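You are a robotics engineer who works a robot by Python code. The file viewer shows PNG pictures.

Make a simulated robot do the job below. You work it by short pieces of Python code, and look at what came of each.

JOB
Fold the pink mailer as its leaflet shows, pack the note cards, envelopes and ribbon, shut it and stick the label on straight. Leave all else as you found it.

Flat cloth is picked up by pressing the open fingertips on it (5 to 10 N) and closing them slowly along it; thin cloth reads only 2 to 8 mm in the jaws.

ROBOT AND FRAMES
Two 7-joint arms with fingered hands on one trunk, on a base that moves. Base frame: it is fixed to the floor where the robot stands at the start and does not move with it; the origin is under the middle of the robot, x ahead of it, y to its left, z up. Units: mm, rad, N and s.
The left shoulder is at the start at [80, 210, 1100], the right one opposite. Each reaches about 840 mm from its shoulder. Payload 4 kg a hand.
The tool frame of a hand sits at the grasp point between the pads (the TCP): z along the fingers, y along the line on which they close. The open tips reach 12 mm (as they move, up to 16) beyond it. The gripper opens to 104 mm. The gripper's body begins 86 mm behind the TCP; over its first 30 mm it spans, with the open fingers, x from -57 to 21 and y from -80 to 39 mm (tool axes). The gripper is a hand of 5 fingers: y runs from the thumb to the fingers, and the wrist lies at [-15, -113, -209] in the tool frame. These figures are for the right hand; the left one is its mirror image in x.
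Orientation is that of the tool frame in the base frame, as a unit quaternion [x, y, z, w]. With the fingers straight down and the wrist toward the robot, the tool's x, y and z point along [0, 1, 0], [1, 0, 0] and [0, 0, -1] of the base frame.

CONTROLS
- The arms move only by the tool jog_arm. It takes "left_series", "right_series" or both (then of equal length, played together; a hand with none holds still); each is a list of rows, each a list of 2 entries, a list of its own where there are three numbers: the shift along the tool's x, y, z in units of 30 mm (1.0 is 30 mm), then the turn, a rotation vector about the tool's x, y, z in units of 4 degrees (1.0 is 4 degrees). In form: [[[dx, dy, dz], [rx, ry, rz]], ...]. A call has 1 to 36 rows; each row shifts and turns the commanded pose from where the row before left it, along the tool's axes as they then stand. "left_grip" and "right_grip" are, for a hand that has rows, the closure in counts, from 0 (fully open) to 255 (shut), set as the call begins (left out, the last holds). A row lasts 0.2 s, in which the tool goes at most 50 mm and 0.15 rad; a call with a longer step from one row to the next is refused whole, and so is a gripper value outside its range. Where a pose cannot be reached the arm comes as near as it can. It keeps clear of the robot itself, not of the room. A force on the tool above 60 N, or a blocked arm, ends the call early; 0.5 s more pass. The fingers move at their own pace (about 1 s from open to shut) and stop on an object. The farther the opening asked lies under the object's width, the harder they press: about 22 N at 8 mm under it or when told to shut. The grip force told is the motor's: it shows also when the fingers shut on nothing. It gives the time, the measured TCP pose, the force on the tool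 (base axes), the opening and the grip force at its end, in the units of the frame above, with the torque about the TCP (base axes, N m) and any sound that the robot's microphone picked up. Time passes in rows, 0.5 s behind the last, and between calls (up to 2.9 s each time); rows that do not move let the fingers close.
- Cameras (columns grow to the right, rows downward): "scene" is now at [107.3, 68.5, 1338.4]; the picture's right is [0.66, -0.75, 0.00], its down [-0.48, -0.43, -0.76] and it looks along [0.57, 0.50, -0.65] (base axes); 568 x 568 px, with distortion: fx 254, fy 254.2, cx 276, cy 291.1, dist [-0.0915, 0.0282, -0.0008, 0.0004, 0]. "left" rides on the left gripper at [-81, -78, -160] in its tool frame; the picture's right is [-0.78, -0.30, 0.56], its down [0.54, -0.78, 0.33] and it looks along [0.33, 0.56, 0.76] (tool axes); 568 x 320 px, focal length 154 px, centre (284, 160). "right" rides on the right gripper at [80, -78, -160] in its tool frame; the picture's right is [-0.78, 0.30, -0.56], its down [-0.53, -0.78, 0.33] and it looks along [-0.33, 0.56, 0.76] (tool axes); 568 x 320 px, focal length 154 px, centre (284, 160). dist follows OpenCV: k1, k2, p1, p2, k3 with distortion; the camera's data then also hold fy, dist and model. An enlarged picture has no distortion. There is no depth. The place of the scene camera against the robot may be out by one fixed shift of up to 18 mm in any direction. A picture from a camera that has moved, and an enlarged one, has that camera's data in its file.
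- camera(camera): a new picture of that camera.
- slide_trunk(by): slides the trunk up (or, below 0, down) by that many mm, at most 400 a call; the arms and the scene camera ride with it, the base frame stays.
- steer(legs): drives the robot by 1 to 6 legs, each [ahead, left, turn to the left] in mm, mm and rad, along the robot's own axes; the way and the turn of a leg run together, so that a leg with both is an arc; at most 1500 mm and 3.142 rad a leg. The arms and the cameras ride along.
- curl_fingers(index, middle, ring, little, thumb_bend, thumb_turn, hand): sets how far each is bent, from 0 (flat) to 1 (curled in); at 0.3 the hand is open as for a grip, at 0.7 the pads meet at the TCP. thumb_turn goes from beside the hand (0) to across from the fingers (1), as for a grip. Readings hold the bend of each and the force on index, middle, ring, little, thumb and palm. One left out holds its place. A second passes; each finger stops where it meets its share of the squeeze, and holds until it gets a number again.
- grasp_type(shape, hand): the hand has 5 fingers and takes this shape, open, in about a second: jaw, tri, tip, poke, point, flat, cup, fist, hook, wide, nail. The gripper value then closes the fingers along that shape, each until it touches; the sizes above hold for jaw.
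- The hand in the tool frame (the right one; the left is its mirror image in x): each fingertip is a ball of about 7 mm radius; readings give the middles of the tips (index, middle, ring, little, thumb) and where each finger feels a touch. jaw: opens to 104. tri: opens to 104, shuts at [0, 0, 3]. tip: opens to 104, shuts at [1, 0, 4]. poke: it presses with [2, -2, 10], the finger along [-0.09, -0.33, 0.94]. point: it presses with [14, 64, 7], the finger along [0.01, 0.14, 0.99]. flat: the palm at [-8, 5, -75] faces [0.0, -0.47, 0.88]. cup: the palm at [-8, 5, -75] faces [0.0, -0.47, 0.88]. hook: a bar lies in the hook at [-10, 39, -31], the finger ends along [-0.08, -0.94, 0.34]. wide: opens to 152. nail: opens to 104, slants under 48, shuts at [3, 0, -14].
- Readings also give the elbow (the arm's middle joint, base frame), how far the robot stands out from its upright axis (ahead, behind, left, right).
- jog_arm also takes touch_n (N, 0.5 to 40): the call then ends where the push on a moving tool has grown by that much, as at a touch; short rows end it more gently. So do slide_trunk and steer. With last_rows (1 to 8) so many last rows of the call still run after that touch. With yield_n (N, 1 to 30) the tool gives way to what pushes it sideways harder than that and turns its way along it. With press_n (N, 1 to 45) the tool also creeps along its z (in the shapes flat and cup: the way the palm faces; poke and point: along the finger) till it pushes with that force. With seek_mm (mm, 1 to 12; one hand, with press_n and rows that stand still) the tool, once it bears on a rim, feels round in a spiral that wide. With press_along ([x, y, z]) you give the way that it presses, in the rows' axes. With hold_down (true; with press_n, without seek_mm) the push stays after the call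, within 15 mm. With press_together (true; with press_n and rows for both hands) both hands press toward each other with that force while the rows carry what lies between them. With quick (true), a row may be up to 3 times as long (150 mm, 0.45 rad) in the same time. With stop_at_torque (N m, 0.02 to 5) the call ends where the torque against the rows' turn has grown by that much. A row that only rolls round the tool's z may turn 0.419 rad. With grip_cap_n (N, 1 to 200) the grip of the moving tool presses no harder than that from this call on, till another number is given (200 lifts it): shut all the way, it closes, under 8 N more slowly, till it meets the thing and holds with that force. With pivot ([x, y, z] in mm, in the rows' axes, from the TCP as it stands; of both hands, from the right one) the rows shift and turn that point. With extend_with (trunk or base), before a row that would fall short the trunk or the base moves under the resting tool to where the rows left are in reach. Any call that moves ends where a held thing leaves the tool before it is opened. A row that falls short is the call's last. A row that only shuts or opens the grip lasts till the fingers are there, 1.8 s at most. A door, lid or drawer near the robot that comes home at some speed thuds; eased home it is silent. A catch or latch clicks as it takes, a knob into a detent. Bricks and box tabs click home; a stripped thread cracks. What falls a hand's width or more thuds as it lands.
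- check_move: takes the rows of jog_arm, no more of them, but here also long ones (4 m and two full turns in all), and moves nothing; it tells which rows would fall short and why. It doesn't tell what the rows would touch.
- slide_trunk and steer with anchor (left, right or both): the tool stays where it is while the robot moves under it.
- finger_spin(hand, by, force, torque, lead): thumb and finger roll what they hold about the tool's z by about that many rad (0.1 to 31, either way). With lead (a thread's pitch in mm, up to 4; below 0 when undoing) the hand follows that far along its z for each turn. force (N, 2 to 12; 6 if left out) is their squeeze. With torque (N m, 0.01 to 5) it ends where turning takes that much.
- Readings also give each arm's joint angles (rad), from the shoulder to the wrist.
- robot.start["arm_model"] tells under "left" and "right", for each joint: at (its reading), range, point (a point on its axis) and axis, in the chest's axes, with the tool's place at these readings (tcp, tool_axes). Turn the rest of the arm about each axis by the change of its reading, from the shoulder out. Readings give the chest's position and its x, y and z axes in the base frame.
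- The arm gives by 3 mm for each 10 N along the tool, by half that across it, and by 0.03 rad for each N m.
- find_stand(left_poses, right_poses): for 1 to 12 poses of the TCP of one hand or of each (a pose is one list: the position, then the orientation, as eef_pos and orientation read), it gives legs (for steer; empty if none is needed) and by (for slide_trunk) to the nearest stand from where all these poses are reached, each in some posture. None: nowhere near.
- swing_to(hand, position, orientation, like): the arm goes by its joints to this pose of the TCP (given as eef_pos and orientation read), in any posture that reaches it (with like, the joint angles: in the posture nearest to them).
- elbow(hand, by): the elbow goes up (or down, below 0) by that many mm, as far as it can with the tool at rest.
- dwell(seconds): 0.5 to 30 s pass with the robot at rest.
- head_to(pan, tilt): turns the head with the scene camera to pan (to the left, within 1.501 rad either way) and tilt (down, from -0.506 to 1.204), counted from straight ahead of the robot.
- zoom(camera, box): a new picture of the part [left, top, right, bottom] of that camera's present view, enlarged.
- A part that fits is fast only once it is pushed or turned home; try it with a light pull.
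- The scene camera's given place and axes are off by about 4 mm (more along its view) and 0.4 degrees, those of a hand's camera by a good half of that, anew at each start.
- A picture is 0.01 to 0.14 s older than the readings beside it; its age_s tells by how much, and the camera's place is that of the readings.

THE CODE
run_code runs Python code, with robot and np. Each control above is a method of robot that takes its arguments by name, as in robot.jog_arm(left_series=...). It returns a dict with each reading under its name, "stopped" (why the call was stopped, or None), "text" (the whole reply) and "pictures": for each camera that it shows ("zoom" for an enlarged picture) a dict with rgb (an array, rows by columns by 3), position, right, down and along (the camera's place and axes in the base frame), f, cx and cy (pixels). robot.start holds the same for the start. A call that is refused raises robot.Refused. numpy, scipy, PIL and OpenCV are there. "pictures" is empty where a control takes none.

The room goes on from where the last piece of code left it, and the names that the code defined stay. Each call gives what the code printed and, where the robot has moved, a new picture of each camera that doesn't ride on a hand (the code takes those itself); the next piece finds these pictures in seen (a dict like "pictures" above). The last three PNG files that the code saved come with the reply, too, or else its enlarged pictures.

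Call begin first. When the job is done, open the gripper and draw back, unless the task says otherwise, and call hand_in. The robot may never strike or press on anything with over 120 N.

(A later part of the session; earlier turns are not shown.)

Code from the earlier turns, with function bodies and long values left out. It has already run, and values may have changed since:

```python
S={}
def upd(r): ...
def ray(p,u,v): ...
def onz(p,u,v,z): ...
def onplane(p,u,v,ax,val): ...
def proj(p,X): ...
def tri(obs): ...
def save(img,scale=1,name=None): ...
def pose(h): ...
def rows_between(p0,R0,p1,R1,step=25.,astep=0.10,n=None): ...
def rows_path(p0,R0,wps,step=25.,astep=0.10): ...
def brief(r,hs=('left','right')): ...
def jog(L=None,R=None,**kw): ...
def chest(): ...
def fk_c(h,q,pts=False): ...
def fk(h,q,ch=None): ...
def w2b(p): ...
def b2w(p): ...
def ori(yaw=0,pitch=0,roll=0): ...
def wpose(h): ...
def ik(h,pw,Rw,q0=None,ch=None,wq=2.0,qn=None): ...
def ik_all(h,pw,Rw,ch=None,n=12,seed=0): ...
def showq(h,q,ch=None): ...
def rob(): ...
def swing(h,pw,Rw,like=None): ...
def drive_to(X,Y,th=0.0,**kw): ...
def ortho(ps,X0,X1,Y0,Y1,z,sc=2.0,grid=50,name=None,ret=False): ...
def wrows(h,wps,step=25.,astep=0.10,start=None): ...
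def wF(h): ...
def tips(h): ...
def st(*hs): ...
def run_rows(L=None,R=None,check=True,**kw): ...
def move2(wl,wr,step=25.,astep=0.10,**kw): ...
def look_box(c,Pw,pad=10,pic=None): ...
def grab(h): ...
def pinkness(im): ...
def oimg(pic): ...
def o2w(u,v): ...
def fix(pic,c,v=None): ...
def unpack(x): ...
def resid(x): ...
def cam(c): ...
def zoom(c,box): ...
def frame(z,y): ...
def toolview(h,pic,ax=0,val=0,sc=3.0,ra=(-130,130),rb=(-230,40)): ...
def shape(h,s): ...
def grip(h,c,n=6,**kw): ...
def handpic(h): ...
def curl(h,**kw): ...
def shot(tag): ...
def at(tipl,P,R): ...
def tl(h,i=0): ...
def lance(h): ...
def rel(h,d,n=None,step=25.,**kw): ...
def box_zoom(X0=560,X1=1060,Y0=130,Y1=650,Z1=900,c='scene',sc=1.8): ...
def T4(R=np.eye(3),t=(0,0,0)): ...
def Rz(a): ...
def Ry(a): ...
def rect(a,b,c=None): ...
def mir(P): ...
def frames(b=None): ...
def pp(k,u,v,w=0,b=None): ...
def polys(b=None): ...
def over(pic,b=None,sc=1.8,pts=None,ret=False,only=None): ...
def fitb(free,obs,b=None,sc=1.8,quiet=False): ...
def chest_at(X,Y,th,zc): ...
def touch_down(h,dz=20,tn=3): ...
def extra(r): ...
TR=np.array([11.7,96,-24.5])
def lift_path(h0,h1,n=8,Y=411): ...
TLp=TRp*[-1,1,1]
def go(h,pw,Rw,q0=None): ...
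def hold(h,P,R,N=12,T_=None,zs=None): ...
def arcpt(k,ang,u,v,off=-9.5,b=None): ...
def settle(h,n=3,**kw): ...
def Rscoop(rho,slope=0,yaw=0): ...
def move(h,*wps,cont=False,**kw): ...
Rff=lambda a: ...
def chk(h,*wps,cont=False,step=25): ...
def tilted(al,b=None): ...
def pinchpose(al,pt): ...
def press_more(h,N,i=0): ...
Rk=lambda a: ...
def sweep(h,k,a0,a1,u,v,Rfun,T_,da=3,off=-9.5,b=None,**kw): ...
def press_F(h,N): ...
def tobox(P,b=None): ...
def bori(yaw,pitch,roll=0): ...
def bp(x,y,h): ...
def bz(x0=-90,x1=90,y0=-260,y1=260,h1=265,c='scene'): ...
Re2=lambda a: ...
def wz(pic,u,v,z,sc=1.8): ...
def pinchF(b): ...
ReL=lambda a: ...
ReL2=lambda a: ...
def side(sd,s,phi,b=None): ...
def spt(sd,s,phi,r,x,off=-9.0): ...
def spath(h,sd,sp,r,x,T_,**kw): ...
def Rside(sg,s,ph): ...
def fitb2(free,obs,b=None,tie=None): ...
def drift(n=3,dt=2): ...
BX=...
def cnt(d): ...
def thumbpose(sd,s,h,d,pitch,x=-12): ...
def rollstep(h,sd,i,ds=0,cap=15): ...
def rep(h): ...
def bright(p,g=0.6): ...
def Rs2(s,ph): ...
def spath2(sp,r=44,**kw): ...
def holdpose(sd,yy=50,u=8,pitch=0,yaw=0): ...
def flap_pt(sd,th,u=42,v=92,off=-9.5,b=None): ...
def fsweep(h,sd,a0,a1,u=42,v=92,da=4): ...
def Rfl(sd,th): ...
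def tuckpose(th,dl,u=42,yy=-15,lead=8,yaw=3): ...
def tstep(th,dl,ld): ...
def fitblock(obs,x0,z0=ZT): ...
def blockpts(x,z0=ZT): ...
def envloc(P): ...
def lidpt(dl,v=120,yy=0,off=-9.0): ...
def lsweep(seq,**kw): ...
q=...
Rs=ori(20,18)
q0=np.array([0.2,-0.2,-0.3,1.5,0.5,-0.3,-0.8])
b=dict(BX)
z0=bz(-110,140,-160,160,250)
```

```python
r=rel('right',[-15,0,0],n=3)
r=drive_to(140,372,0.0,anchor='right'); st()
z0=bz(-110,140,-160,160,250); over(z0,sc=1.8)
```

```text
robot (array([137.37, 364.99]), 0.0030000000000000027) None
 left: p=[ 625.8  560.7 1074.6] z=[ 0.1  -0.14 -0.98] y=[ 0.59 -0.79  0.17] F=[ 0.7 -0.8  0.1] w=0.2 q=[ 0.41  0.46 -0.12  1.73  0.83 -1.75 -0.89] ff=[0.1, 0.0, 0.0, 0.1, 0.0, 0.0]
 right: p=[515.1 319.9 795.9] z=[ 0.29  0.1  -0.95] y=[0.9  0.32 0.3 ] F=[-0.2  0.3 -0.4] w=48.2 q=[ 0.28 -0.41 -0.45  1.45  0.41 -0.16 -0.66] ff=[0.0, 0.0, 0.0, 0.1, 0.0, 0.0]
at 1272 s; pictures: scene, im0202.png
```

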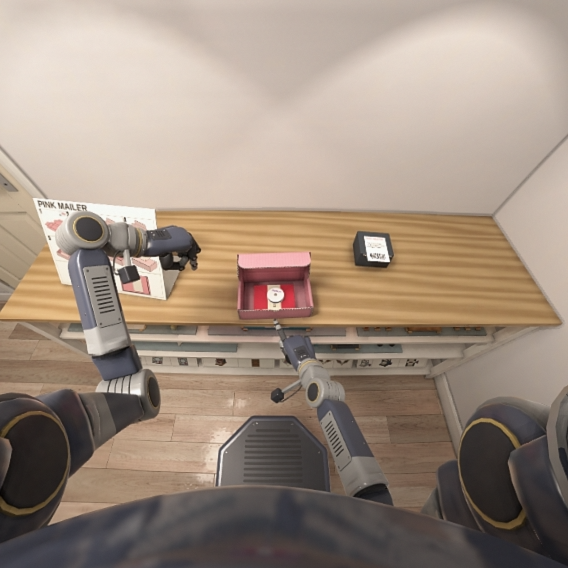

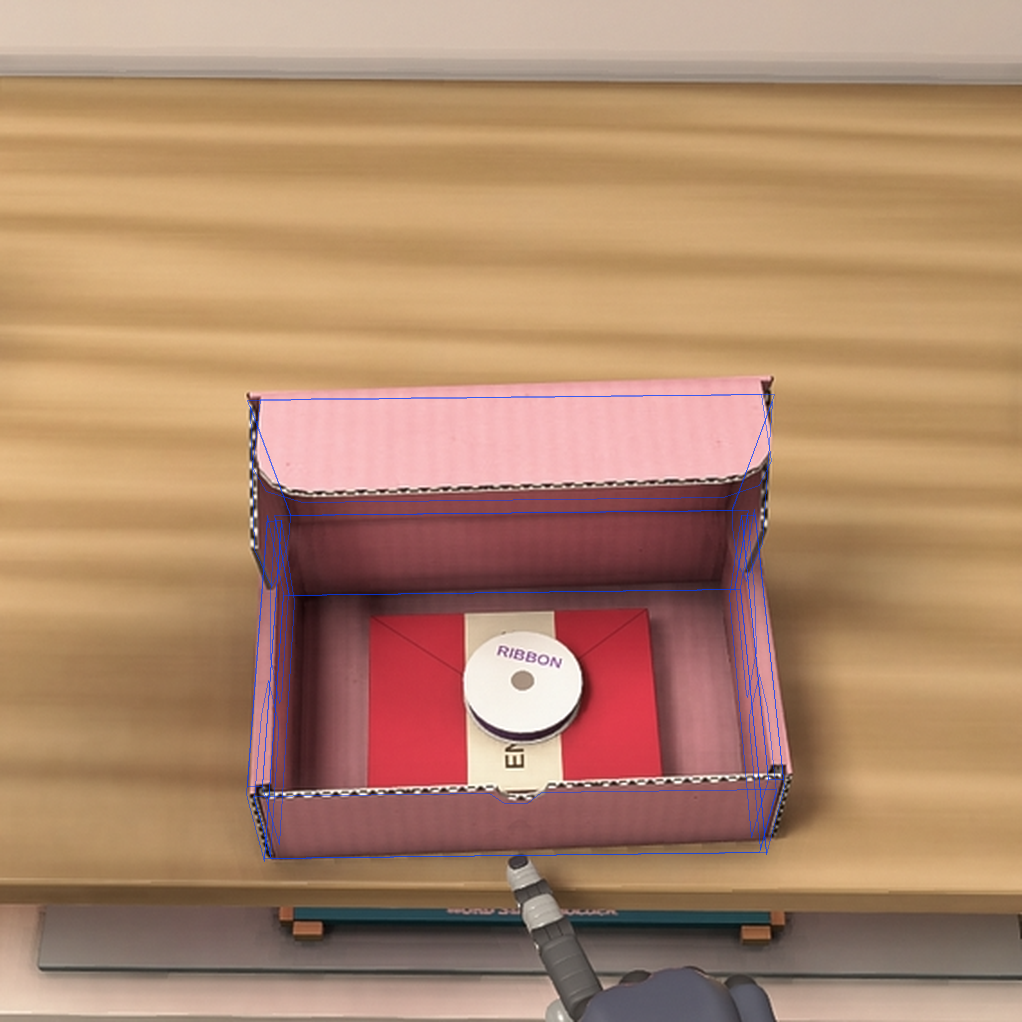

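```python
b=fitb2(['x','y','yaw','lid','tuck'],[(z0,1.8,'front',63,110.5,779,776),(z0,1.8,'front',63,-110.5,261,795),(z0,1.8,'front',0,-110.5,274,856),(z0,1.8,'front',0,110.5,769,838),(z0,1.8,'lid',140,-103,772,379),(z0,1.8,'lid',140,103,248,396),(z0,1.8,'tuck',57,78,305,493),(z0,1.8,'tuck',57,-78,715,481)])
BX.update(b)
r=move('right',at(TR,bp(-81,0,22),Rs),step=4); print(tobox(tips('right')[0]))
Rlp=bori(-50,-6)
P0=lidpt(BX['lid'],122,0,-22)
r=move('left',at(TLp,P0+[0,40,90],Rlp),at(TLp,P0+[0,0,50],Rlp),at(TLp,P0,Rlp),step=18); print(tobox(tips('left')[0]),wF('left'))
lsweep([(d,121) for d in range(20,46,5)]); print(S['right_finger forces'])
b=dict(BX); b['lid']=45; z0=bz(-110,110,-160,160,220); over(z0,b,sc=1.8)
lsweep([(d,120) for d in range(50,61,5)]); print(S['right_finger forces'])
b=dict(BX); b['lid']=60; z0=bz(-110,110,-160,160,220); over(z0,b,sc=1.8)
```

```text
{'x': 687.7, 'y': 363.2, 'yaw': 2.7, 'lid': 19.0, 'tuck': 63.9} res [0.8 2.3 1.9 6.5 1.5 2.  1.3 8.8]
[-80.93  -0.26  21.08]
[ 57.89   0.65 187.28] [ 0.69 -0.5   0.1 ]
(45, 121) [ -2.1  -1.7 157.6] [2.0, 0.1, 0.0, 0.0, 0.1, 0.0] [1.2 0.5 1.2]
[0.8, 0.1, 0.0, 0.0, 0.0, 0.0]
(60, 120) [-22.7   0.4 134.2] [1.5, 0.1, 0.1, 0.1, 0.0, 0.1] [1.2 0.3 1.1]
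[1.9, 0.0, 0.1, 0.0, 0.0, 0.1]
at 1283 s; pictures: scene, im0203.png, im0204.png
```

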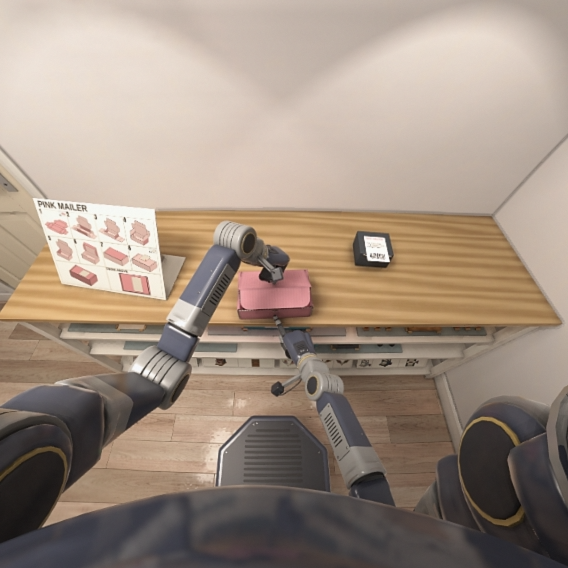

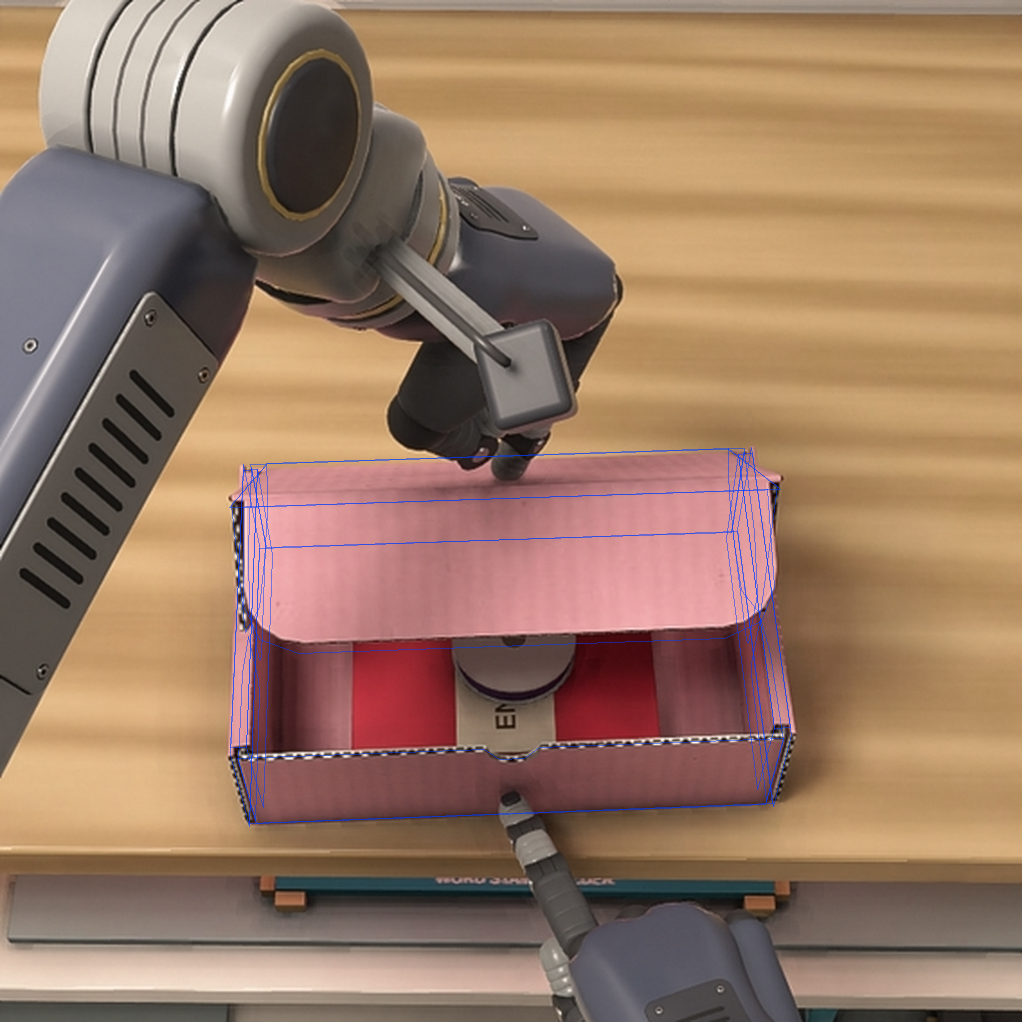

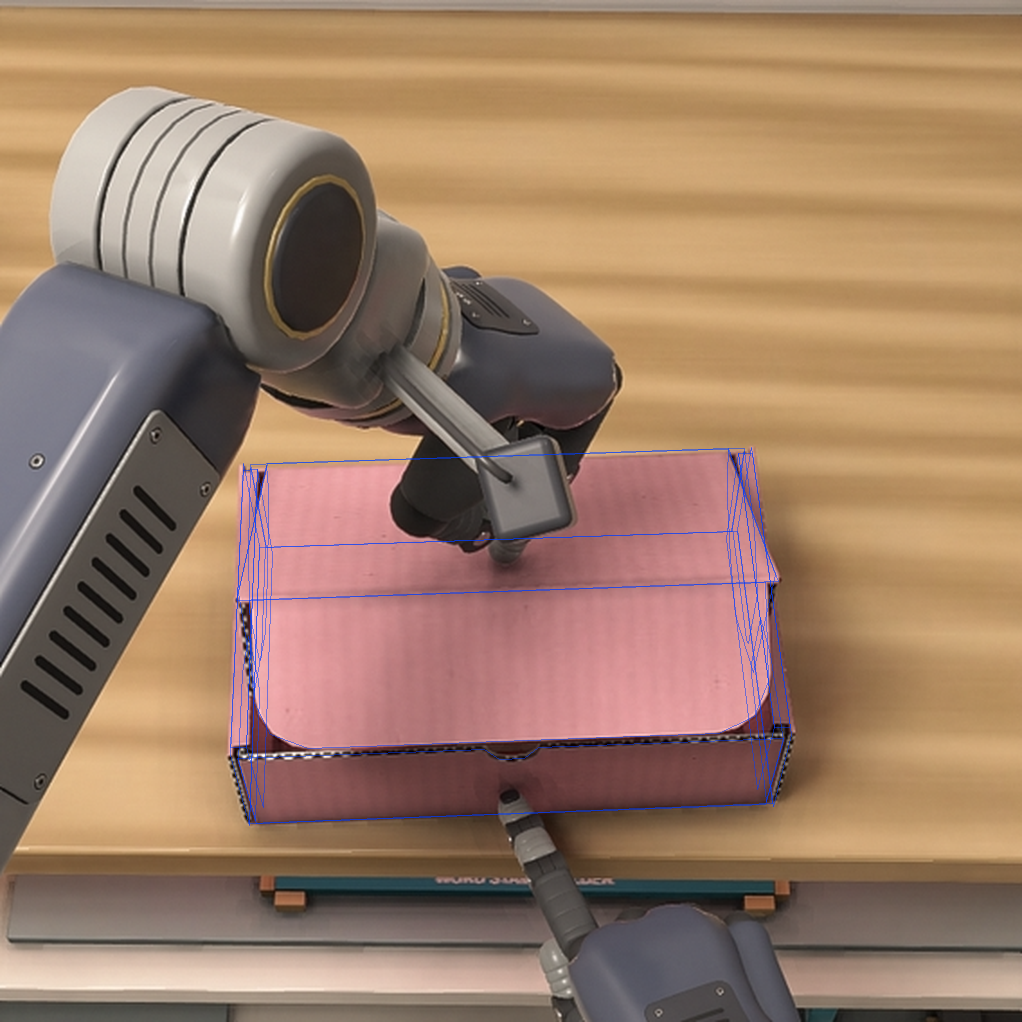

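```python
lsweep([(65,120),(69,120),(73,120),(77,120)]); print(S['right_finger forces'])
b=dict(BX); b['lid']=77; zr=look_box('right',[bp(x,y,h) for x in(-100,80) for y in(-110,110) for h in(0,120)],3); over(zr,b,sc=1.8)
lsweep([(d,119) for d in range(72,21,-5)])
p,R=wpose('left'); r=move('left',(p+[0,0,50],R),step=15)
b=dict(BX); b['lid']=45; z0=bz(-110,110,-160,160,220); over(z0,b,sc=1.8)
```

```text
(77, 120) [-40.8   1.8 102.7] [1.7, 0.0, 0.1, 0.0, 0.1, 0.1] [-0.3 -1.2  1.6]
[0.0, 0.0, 0.0, 0.0, 0.0, 0.0]
(22, 119) [ 38.2   0.1 176.5] [0.0, 0.0, 0.0, 0.0, 0.1, 0.0] [0.9 0.3 0.5]
at 1291 s; pictures: scene, im0205.png, im0206.png
```

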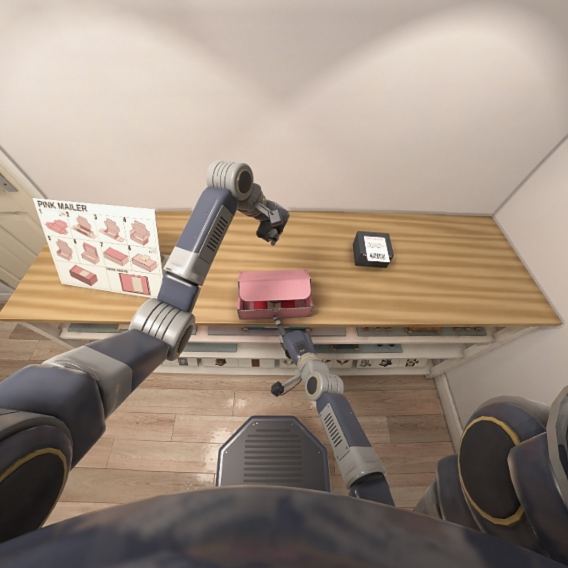

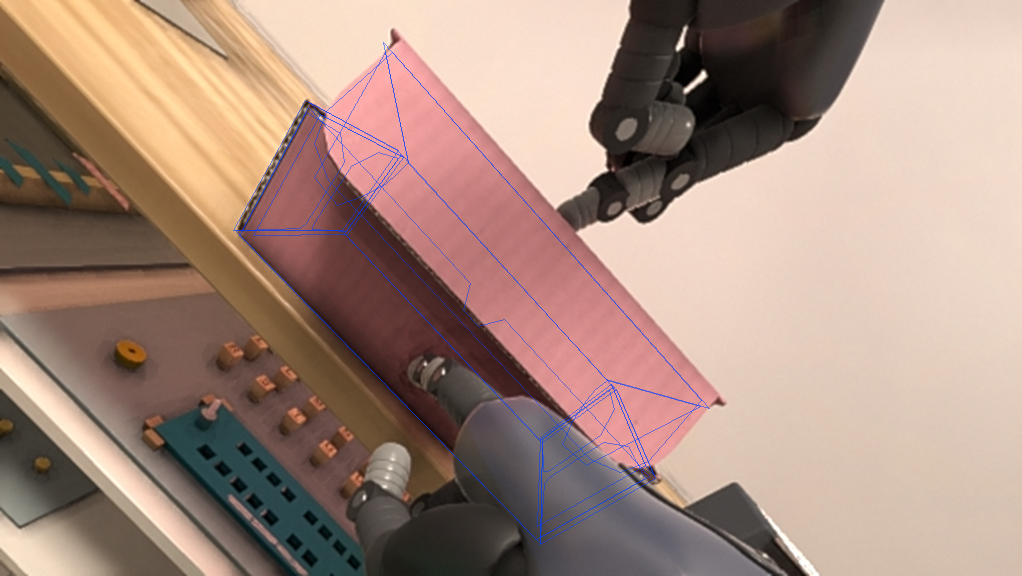

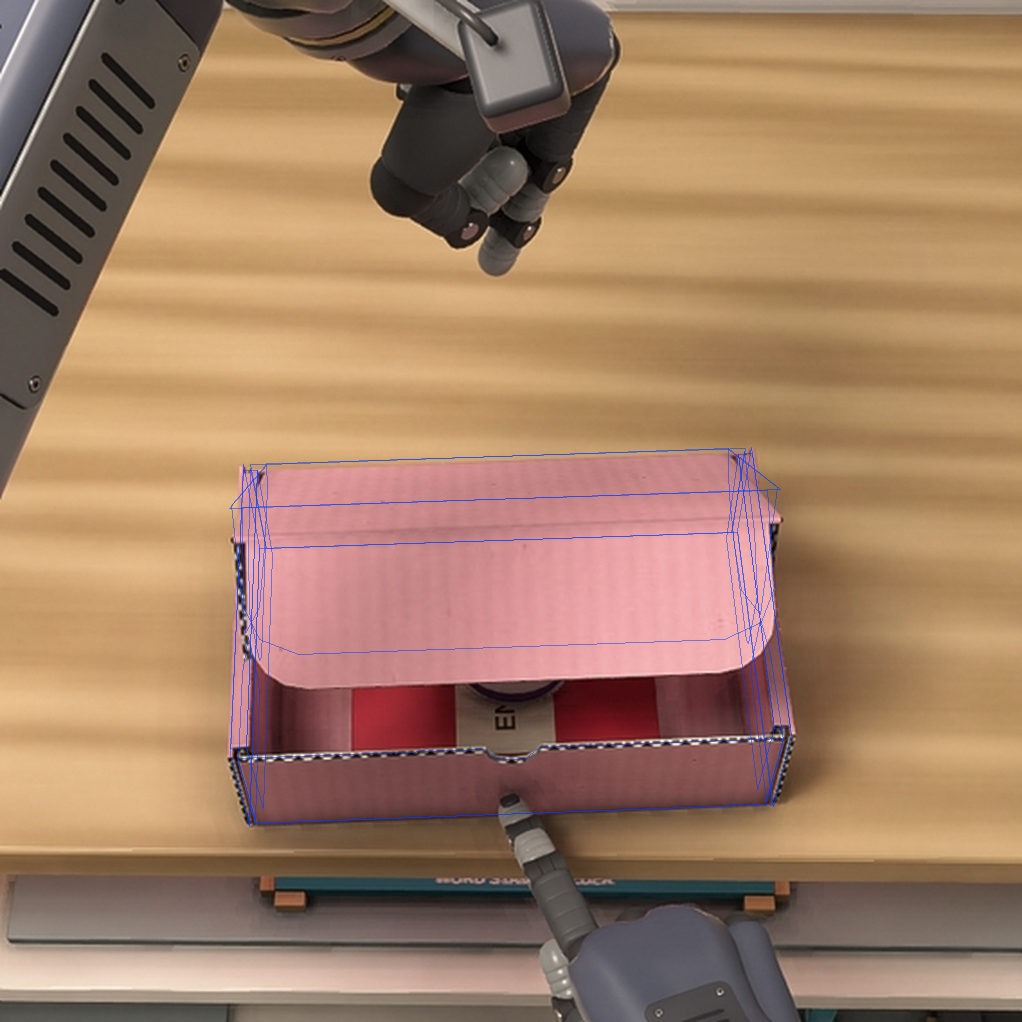

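```python
b=fitb2(['lid','tuck'],[(z0,1.8,'lid',140,-103,782,520),(z0,1.8,'lid',140,103,232,541),(z0,1.8,'tuck',57,78,305,689),(z0,1.8,'tuck',57,-78,722,672)],b=b)
BX.update(b)
Rlb=bori(-62,10)
for P in [bp(105,0,150),bp(95,0,45),bp(81,0,45)]:
    p,R=at(TLp,P,Rlb); q,e,er=ik('left',p,R); print(e.round(1),end=' '); showq('left',q.round(2))
r=move('left',at(TLp,bp(105,0,170),Rlb),at(TLp,bp(95,0,46),Rlb),step=15); print([tobox(t).round() for t in tips('left')],wF('left'))
r=move('left',at(TLp,bp(81,0,46),Rlb),step=3,cont=True); print(tobox(tips('left')[0]),S['left_finger forces'])
def tpt(dl,th,u,yy=0,off=-8.4):
    b=dict(BX); b['lid']=dl; b['tuck']=th; return pp('tuck',u,yy,off,b)
Rs=bori(17,15)
P1=tpt(BX['lid'],BX['tuck'],42,0,-20); print(tobox(P1))
r=move('right',at(TR,bp(-125,0,30),Rs),at(TR,bp(-130,0,165),Rs),at(TR,P1,Rs),step=15); print(tobox(tips('right')[0])); st()
z0=bz(-110,110,-160,160,220); over(z0,sc=1.8)
```

```text
{'lid': 49.8, 'tuck': 68.9} res [1.7 2.1 2.3 1.9]
0.0 left [-0.08  0.87 -0.16  0.7   0.8  -1.07 -1.04] elbow [ 435.  562. 1143.] wrist [ 730.  507. 1160.]
0.1 left [-0.14  0.88 -0.03  0.32  0.9  -0.83 -1.38] elbow [ 435.  547. 1145.] wrist [ 719.  505. 1055.]
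0.1 left [-0.13  0.8  -0.08  0.47  0.9  -0.86 -1.31] elbow [ 419.  552. 1128.] wrist [ 707.  504. 1058.]
[array([95.,  0., 45.]), array([100.,  18.,  94.]), array([112.,  29., 101.]), array([122.,  36., 107.]), array([88.,  9., 88.])] [-0.61  0.06 -0.2 ]
[80.86  0.95 46.47] [0.0, 0.0, 0.0, 0.1, 3.5, 0.0]
[-78.03  -0.   154.23]
[-75.39   1.74 156.36]
 left: p=[770.5 370.  871.2] z=[ 0.09 -0.15 -0.98] y=[ 0.5  -0.85  0.17] F=[1.3 1.8 2.6] w=0.2 q=[-0.12  0.8  -0.13  0.47  0.93 -0.85 -1.29] ff=[0.1, 0.0, 0.0, 0.1, 2.1, 0.0]
 right: p=[534.  320.1 929.7] z=[ 0.24  0.08 -0.97] y=[0.91 0.32 0.25] F=[-0.2 -1.1  0.9] w=48.5 q=[ 0.54 -0.48 -0.69  1.92 -0.01 -0.68 -0.38] ff=[0.0, 0.0, 0.0, 0.1, 0.0, 0.0]
at 1300 s; pictures: scene, im0207.png
```

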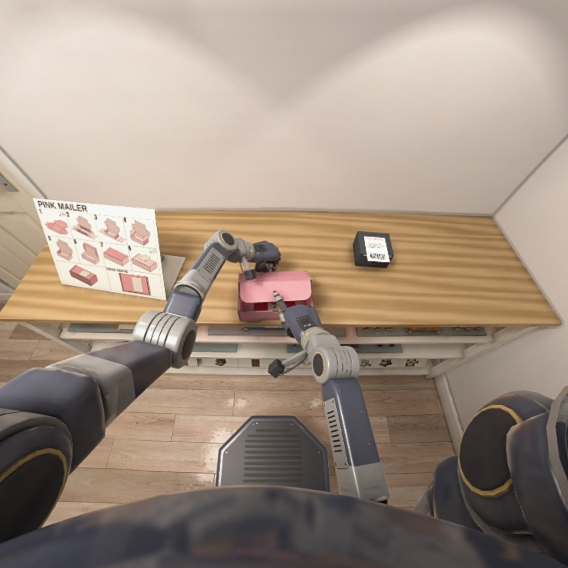

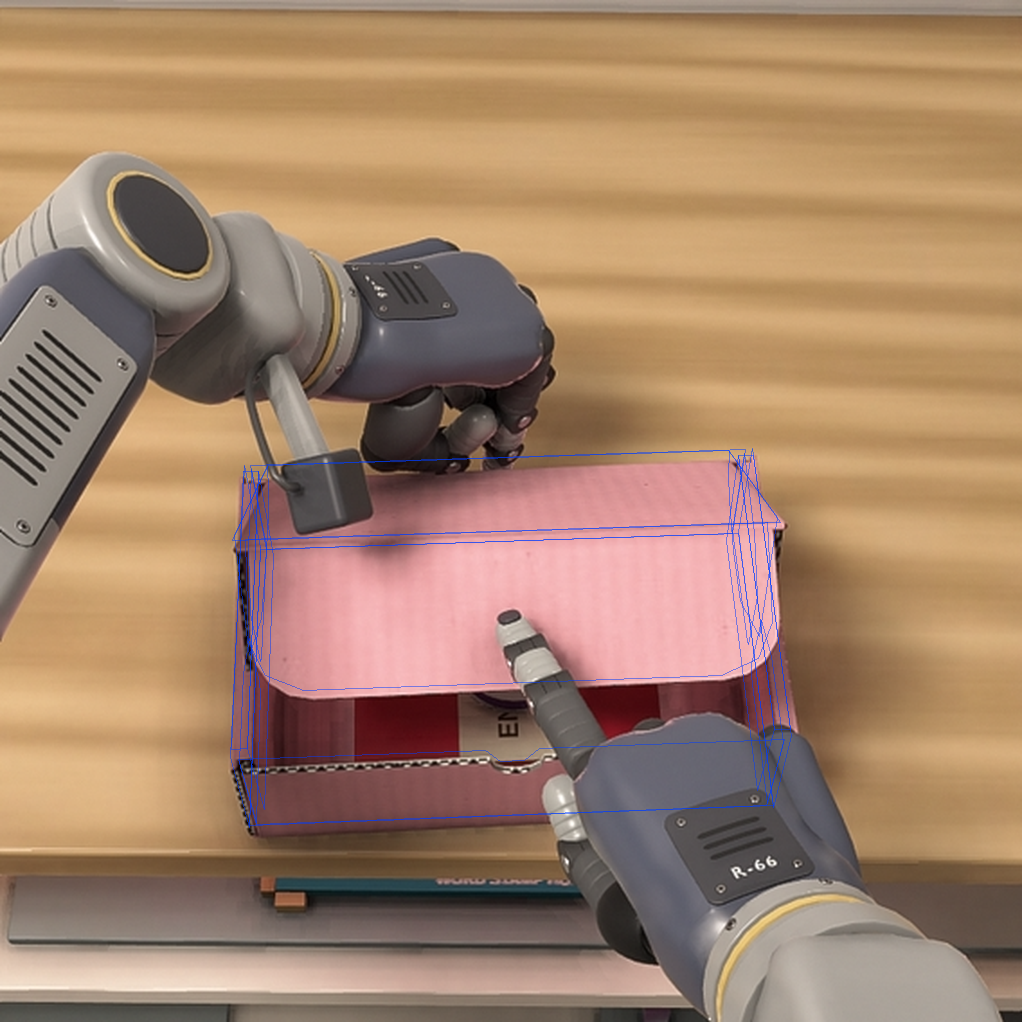

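```python
Rlb=bori(-62,-2)
r=move('left',at(TLp,bp(80,0,52),Rlb),step=3,astep=0.04,cont=True); print(tobox(tips('left')[0]),S['left_finger forces']); st('left')
z0=bz(-110,110,-160,160,220); over(z0,sc=1.8)
zl=look_box('left',[bp(x,y,h) for x in(20,110) for y in(-40,90) for h in(30,120)],3); over(zl,sc=1.8,only=['back','lid'])
```

```text
[81.73  0.98 51.79] [0.1, 0.0, 0.0, 0.1, 0.0, 0.1]
 left: p=[770.5 369.1 877.2] z=[-0.02  0.03 -1.  ] y=[ 0.51 -0.86 -0.03] F=[ 0.1  0.3 -0.5] w=0.2 q=[-0.17  0.92 -0.24  0.38  0.74 -0.9  -1.04] ff=[0.1, 0.0, 0.0, 0.1, 0.0, 0.1]
at 1301 s; pictures: scene, im0208.png, im0209.png
```

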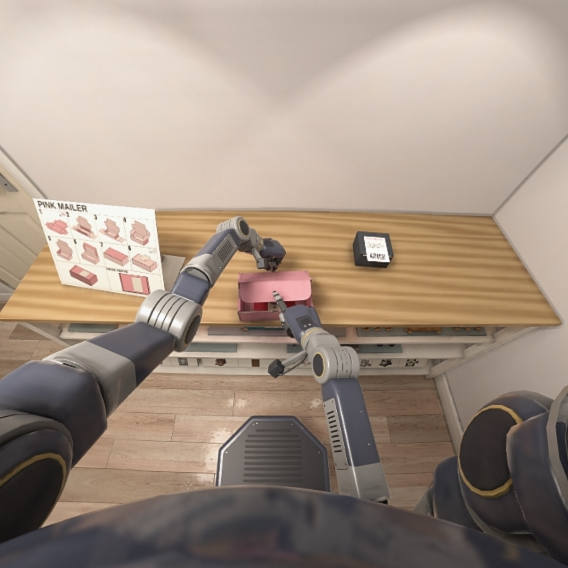

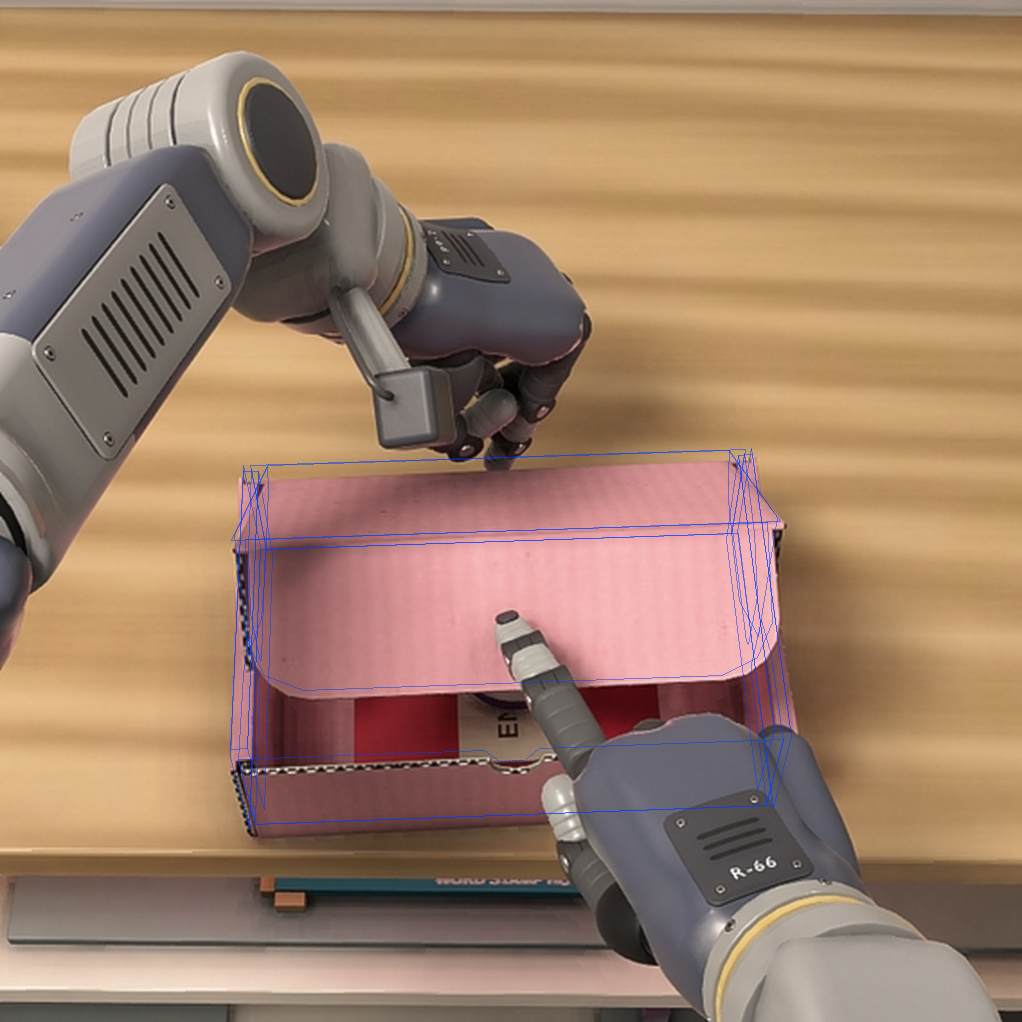

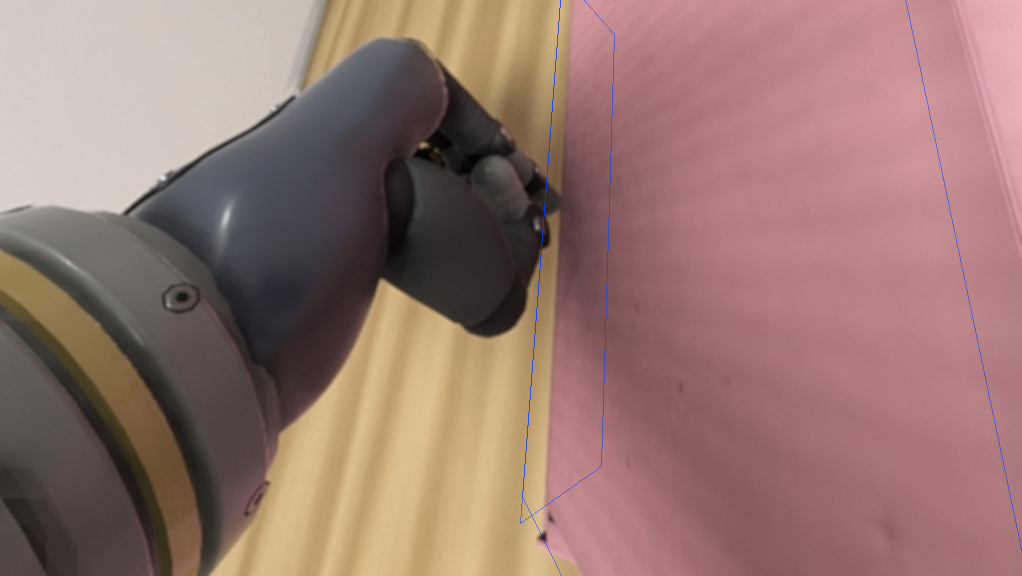

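```python
b=fitb2(['x','y','yaw','lid','tuck'],[(z0,1.8,'front',63,-110.5,246,771),(z0,1.8,'front',0,-110.5,259,835),(z0,1.8,'front',53,0,516,770),(z0,1.8,'lid',140,-103,785,526),(z0,1.8,'lid',140,103,234,551),(z0,1.8,'tuck',57,78,305,697),(z0,1.8,'tuck',57,-78,725,678),(z0,1.8,'back',63.5,110.5,246,478),(z0,1.8,'back',63.5,-110.5,750,457)])
BX.update(b)
print(tobox(tips('left')[0]))
r=move('left',at(TLp,bp(79.5,0,51),Rlb),step=2,cont=True); print(tobox(tips('left')[0]),S['left_finger forces'])
def tsweep(seq):
    r=move('right',*[at(TR,tpt(*a),Rs) for a in seq],step=4,cont=True)
    print(seq[-1],'tip',tobox(tips('right')[0]).round(1),'want',tobox(tpt(*seq[-1])).round(1),'R',S['right_finger forces'],wF('right').round(1),'L',S['left_finger forces'],tobox(tips('left')[0]).round(1)); return r
tsweep([(50,66,42),(54,71,41),(57,78,39.5)])
b=dict(BX); b['lid']=57; b['tuck']=78; z0=bz(-110,110,-160,160,180); over(z0,b,sc=1.8)
tsweep([(59,88,38),(60,98,36.5)])
b=dict(BX); b['lid']=60; b['tuck']=98; z0=bz(-110,110,-160,160,180); over(z0,b,sc=1.8)
zr=look_box('right',[bp(x,y,h) for x in(-90,0) for y in(-110,115) for h in(40,150)],3); over(zr,b,sc=1.8,only=['front','tuck','lid','dL'])
```

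```text
{'x': 683.2, 'y': 362.2, 'yaw': 3.3, 'lid': 49.2, 'tuck': 66.1} res [4.5 1.4 0.4 0.6 2.2 1.1 2.7 4.3 4. ]
[86.3   0.87 51.79]
[80.8   0.19 49.19] [0.0, 0.0, 0.1, 0.1, 0.0, 0.1]
(57, 78, 39.5) tip [-74.9   0.5 123. ] want [-76.6  -0.  120.7] R [1.5, 0.0, 0.0, 0.1, 0.0, 0.0] [-1.6  0.7  1.4] L [0.4, 0.1, 0.0, 0.0, 0.0, 0.0] [80.7  0.1 49.2]
(60, 98, 36.5) tip [-66.8  -0.8 109.1] want [-68.3  -0.  105.6] R [4.1, 0.0, 0.0, 0.1, 0.0, 0.1] [-3.7 -1.2  2.2] L [3.9, 0.0, 0.0, 0.0, 0.0, 0.0] [81.5  0.4 49.8]
at 1307 s; pictures: scene, im0210.png, im0211.png, im0212.png
```

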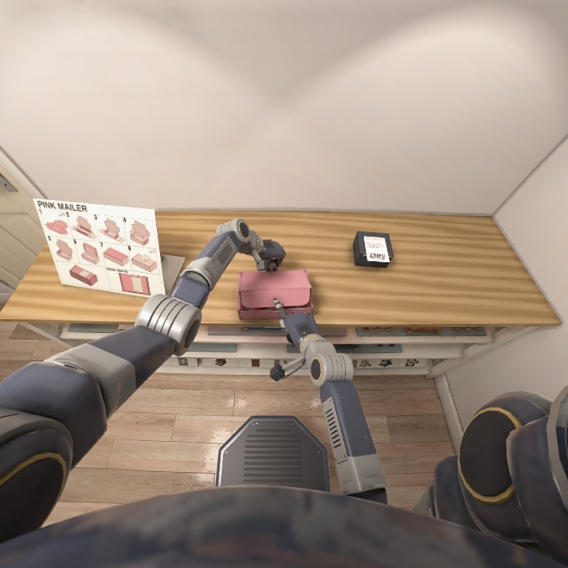

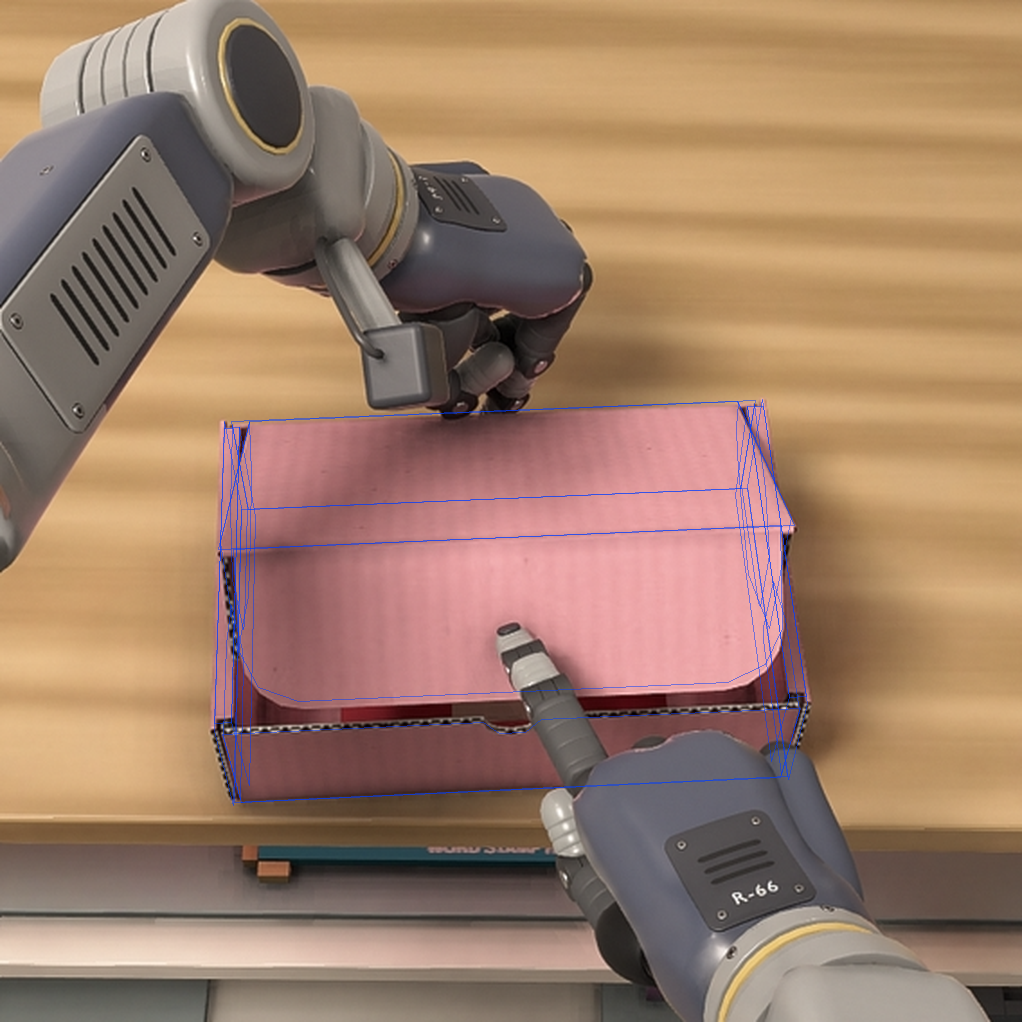

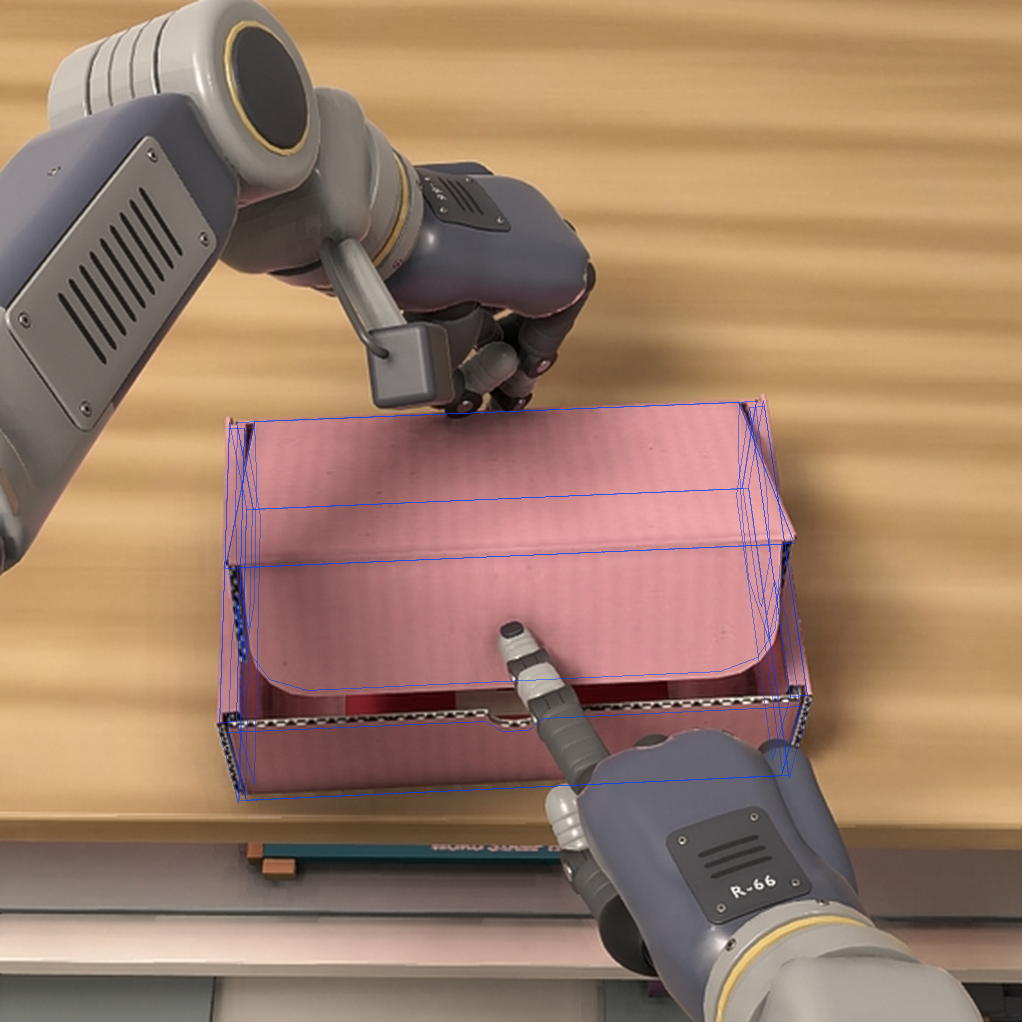

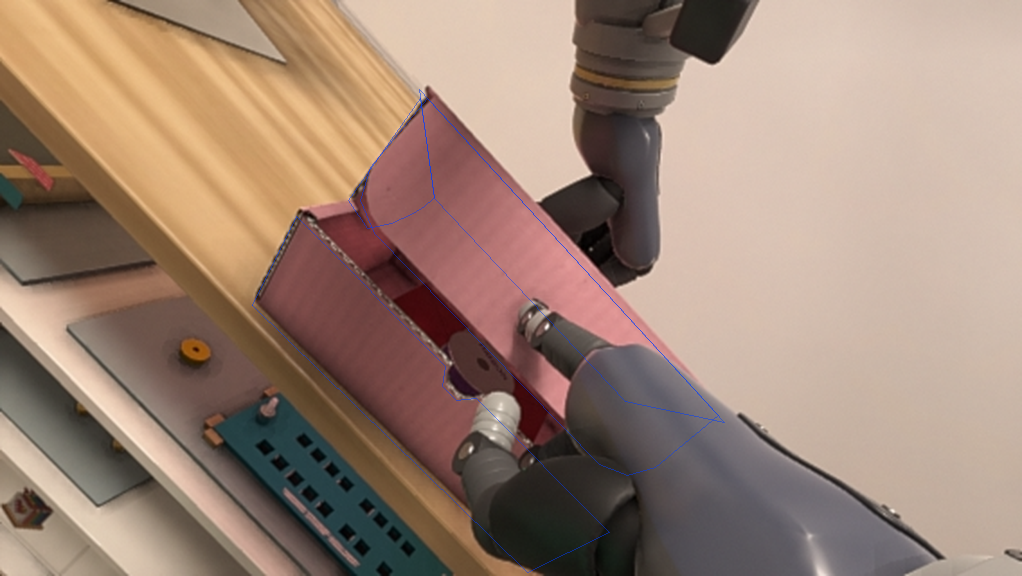

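```python
BX['x']+=2.5
tsweep([(61,104,35.5),(63.5,105,35)])
b=dict(BX); b['lid']=63.5; b['tuck']=105; z0=bz(-90,90,-130,130,140); over(z0,b,sc=1.8,only=['front','tuck','lid'])
zr=look_box('right',[bp(x,y,h) for x in(-80,-40) for y in(20,115) for h in(50,130)],3); over(zr,b,sc=1.8,only=['front','tuck','lid','dL'])
```

```text
(63.5, 105, 35) tip [-64.    2.2 108. ] want [-66.3  -0.   96.1] R [5.7, 0.0, 0.1, 0.0, 0.0, 0.1] [-4.  -0.8  2.6] L [4.6, 0.1, 0.1, 0.0, 0.0, 0.0] [78.9  0.9 50.1]
at 1309 s; pictures: scene, im0213.png, im0214.png
```

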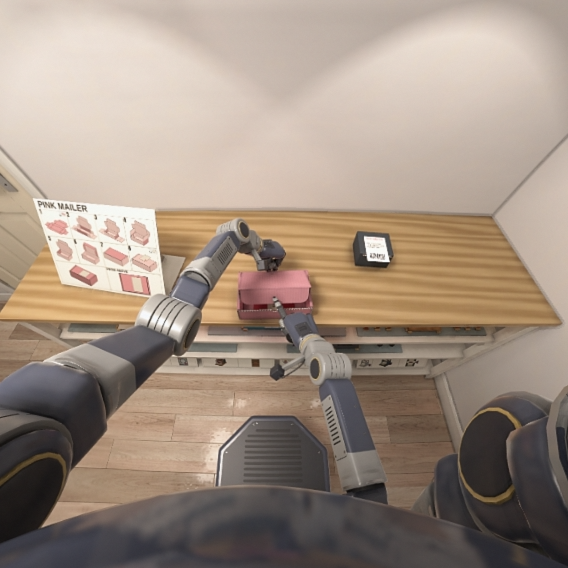

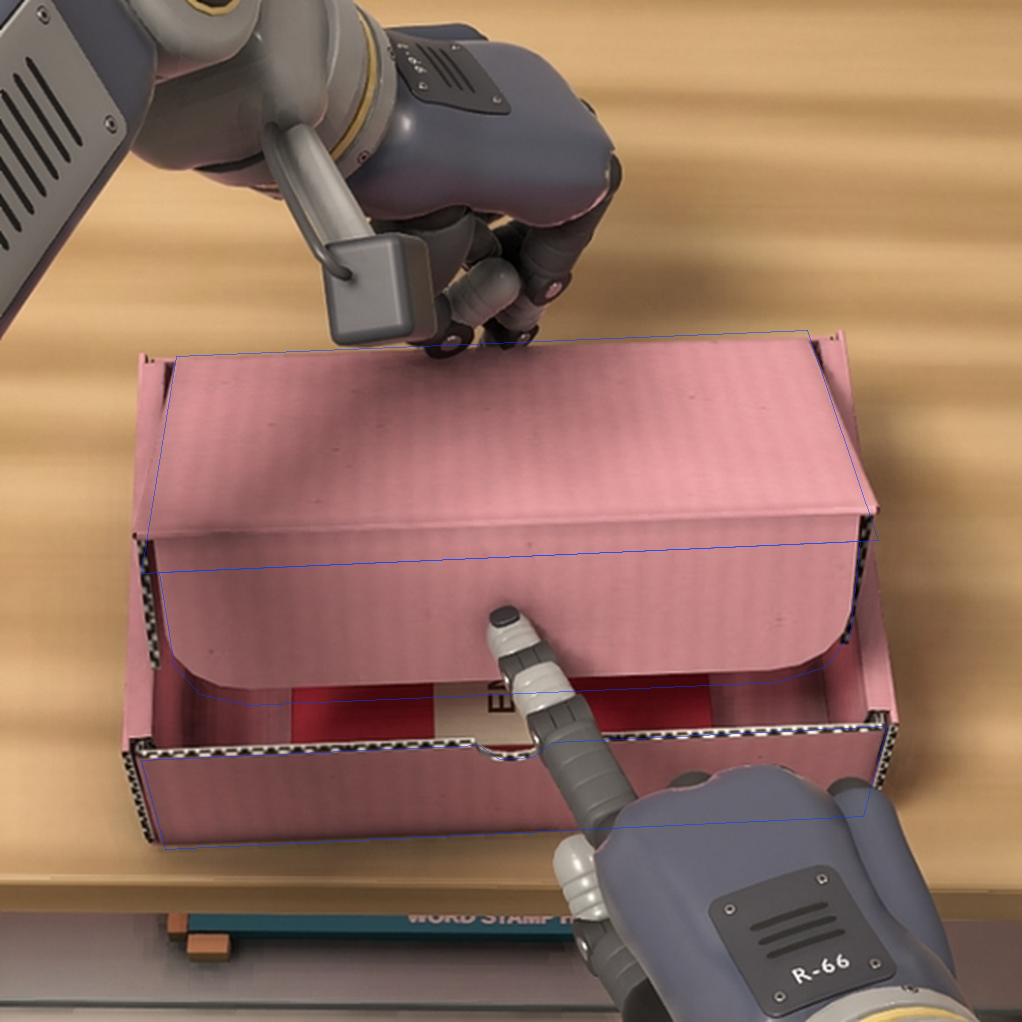

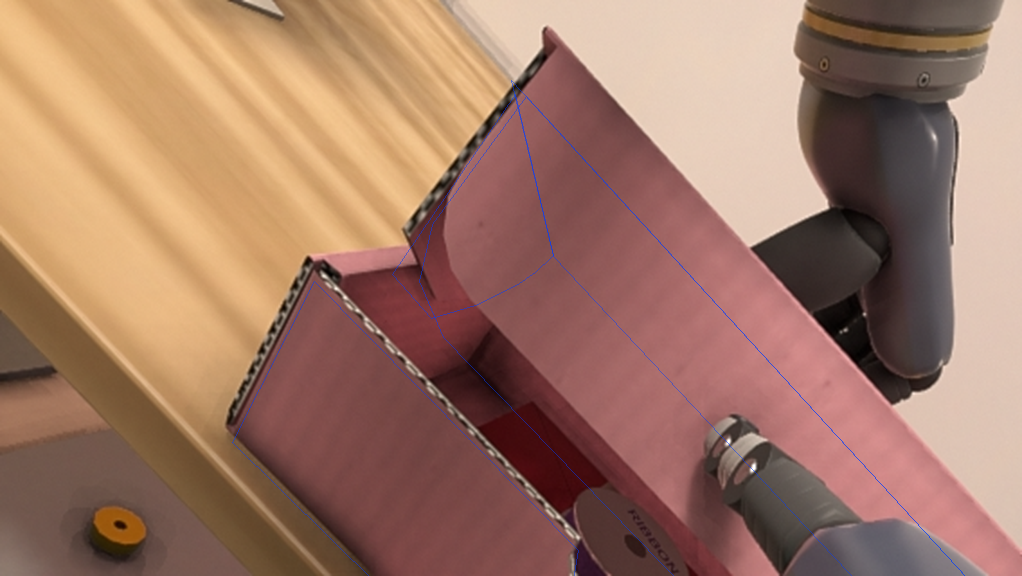

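```python
Rs=bori(15,0)
r=move('right',at(TR,bp(-64.5,0,104),Rs),step=3,astep=0.03,cont=True)
print(tobox(tips('right')[0]).round(1),S['right_finger forces'],wF('right').round(1),S['left_finger forces'],tobox(tips('left')[0]).round(1),S['right_joint angles'])
z0=bz(-90,90,-130,130,140); b=dict(BX); b['lid']=60; b['tuck']=103; over(z0,b,sc=1.8,only=['front','tuck','lid'])
zr=look_box('right',[bp(x,y,h) for x in(-80,-40) for y in(20,115) for h in(50,140)],3); over(zr,b,sc=1.8,only=['front','tuck','lid','dL'])
```

```text
[-67.1   1.  102. ] [2.9, 0.1, 0.0, 0.1, 0.0, 0.1] [-3.1  0.8  0.4] [3.1, 0.0, 0.0, 0.0, 0.1, 0.0] [81.8 -2.  50.6] [0.716, -0.286, -0.965, 1.833, -0.159, -1.016, -0.127]
at 1311 s; pictures: scene, im0215.png, im0216.png
```

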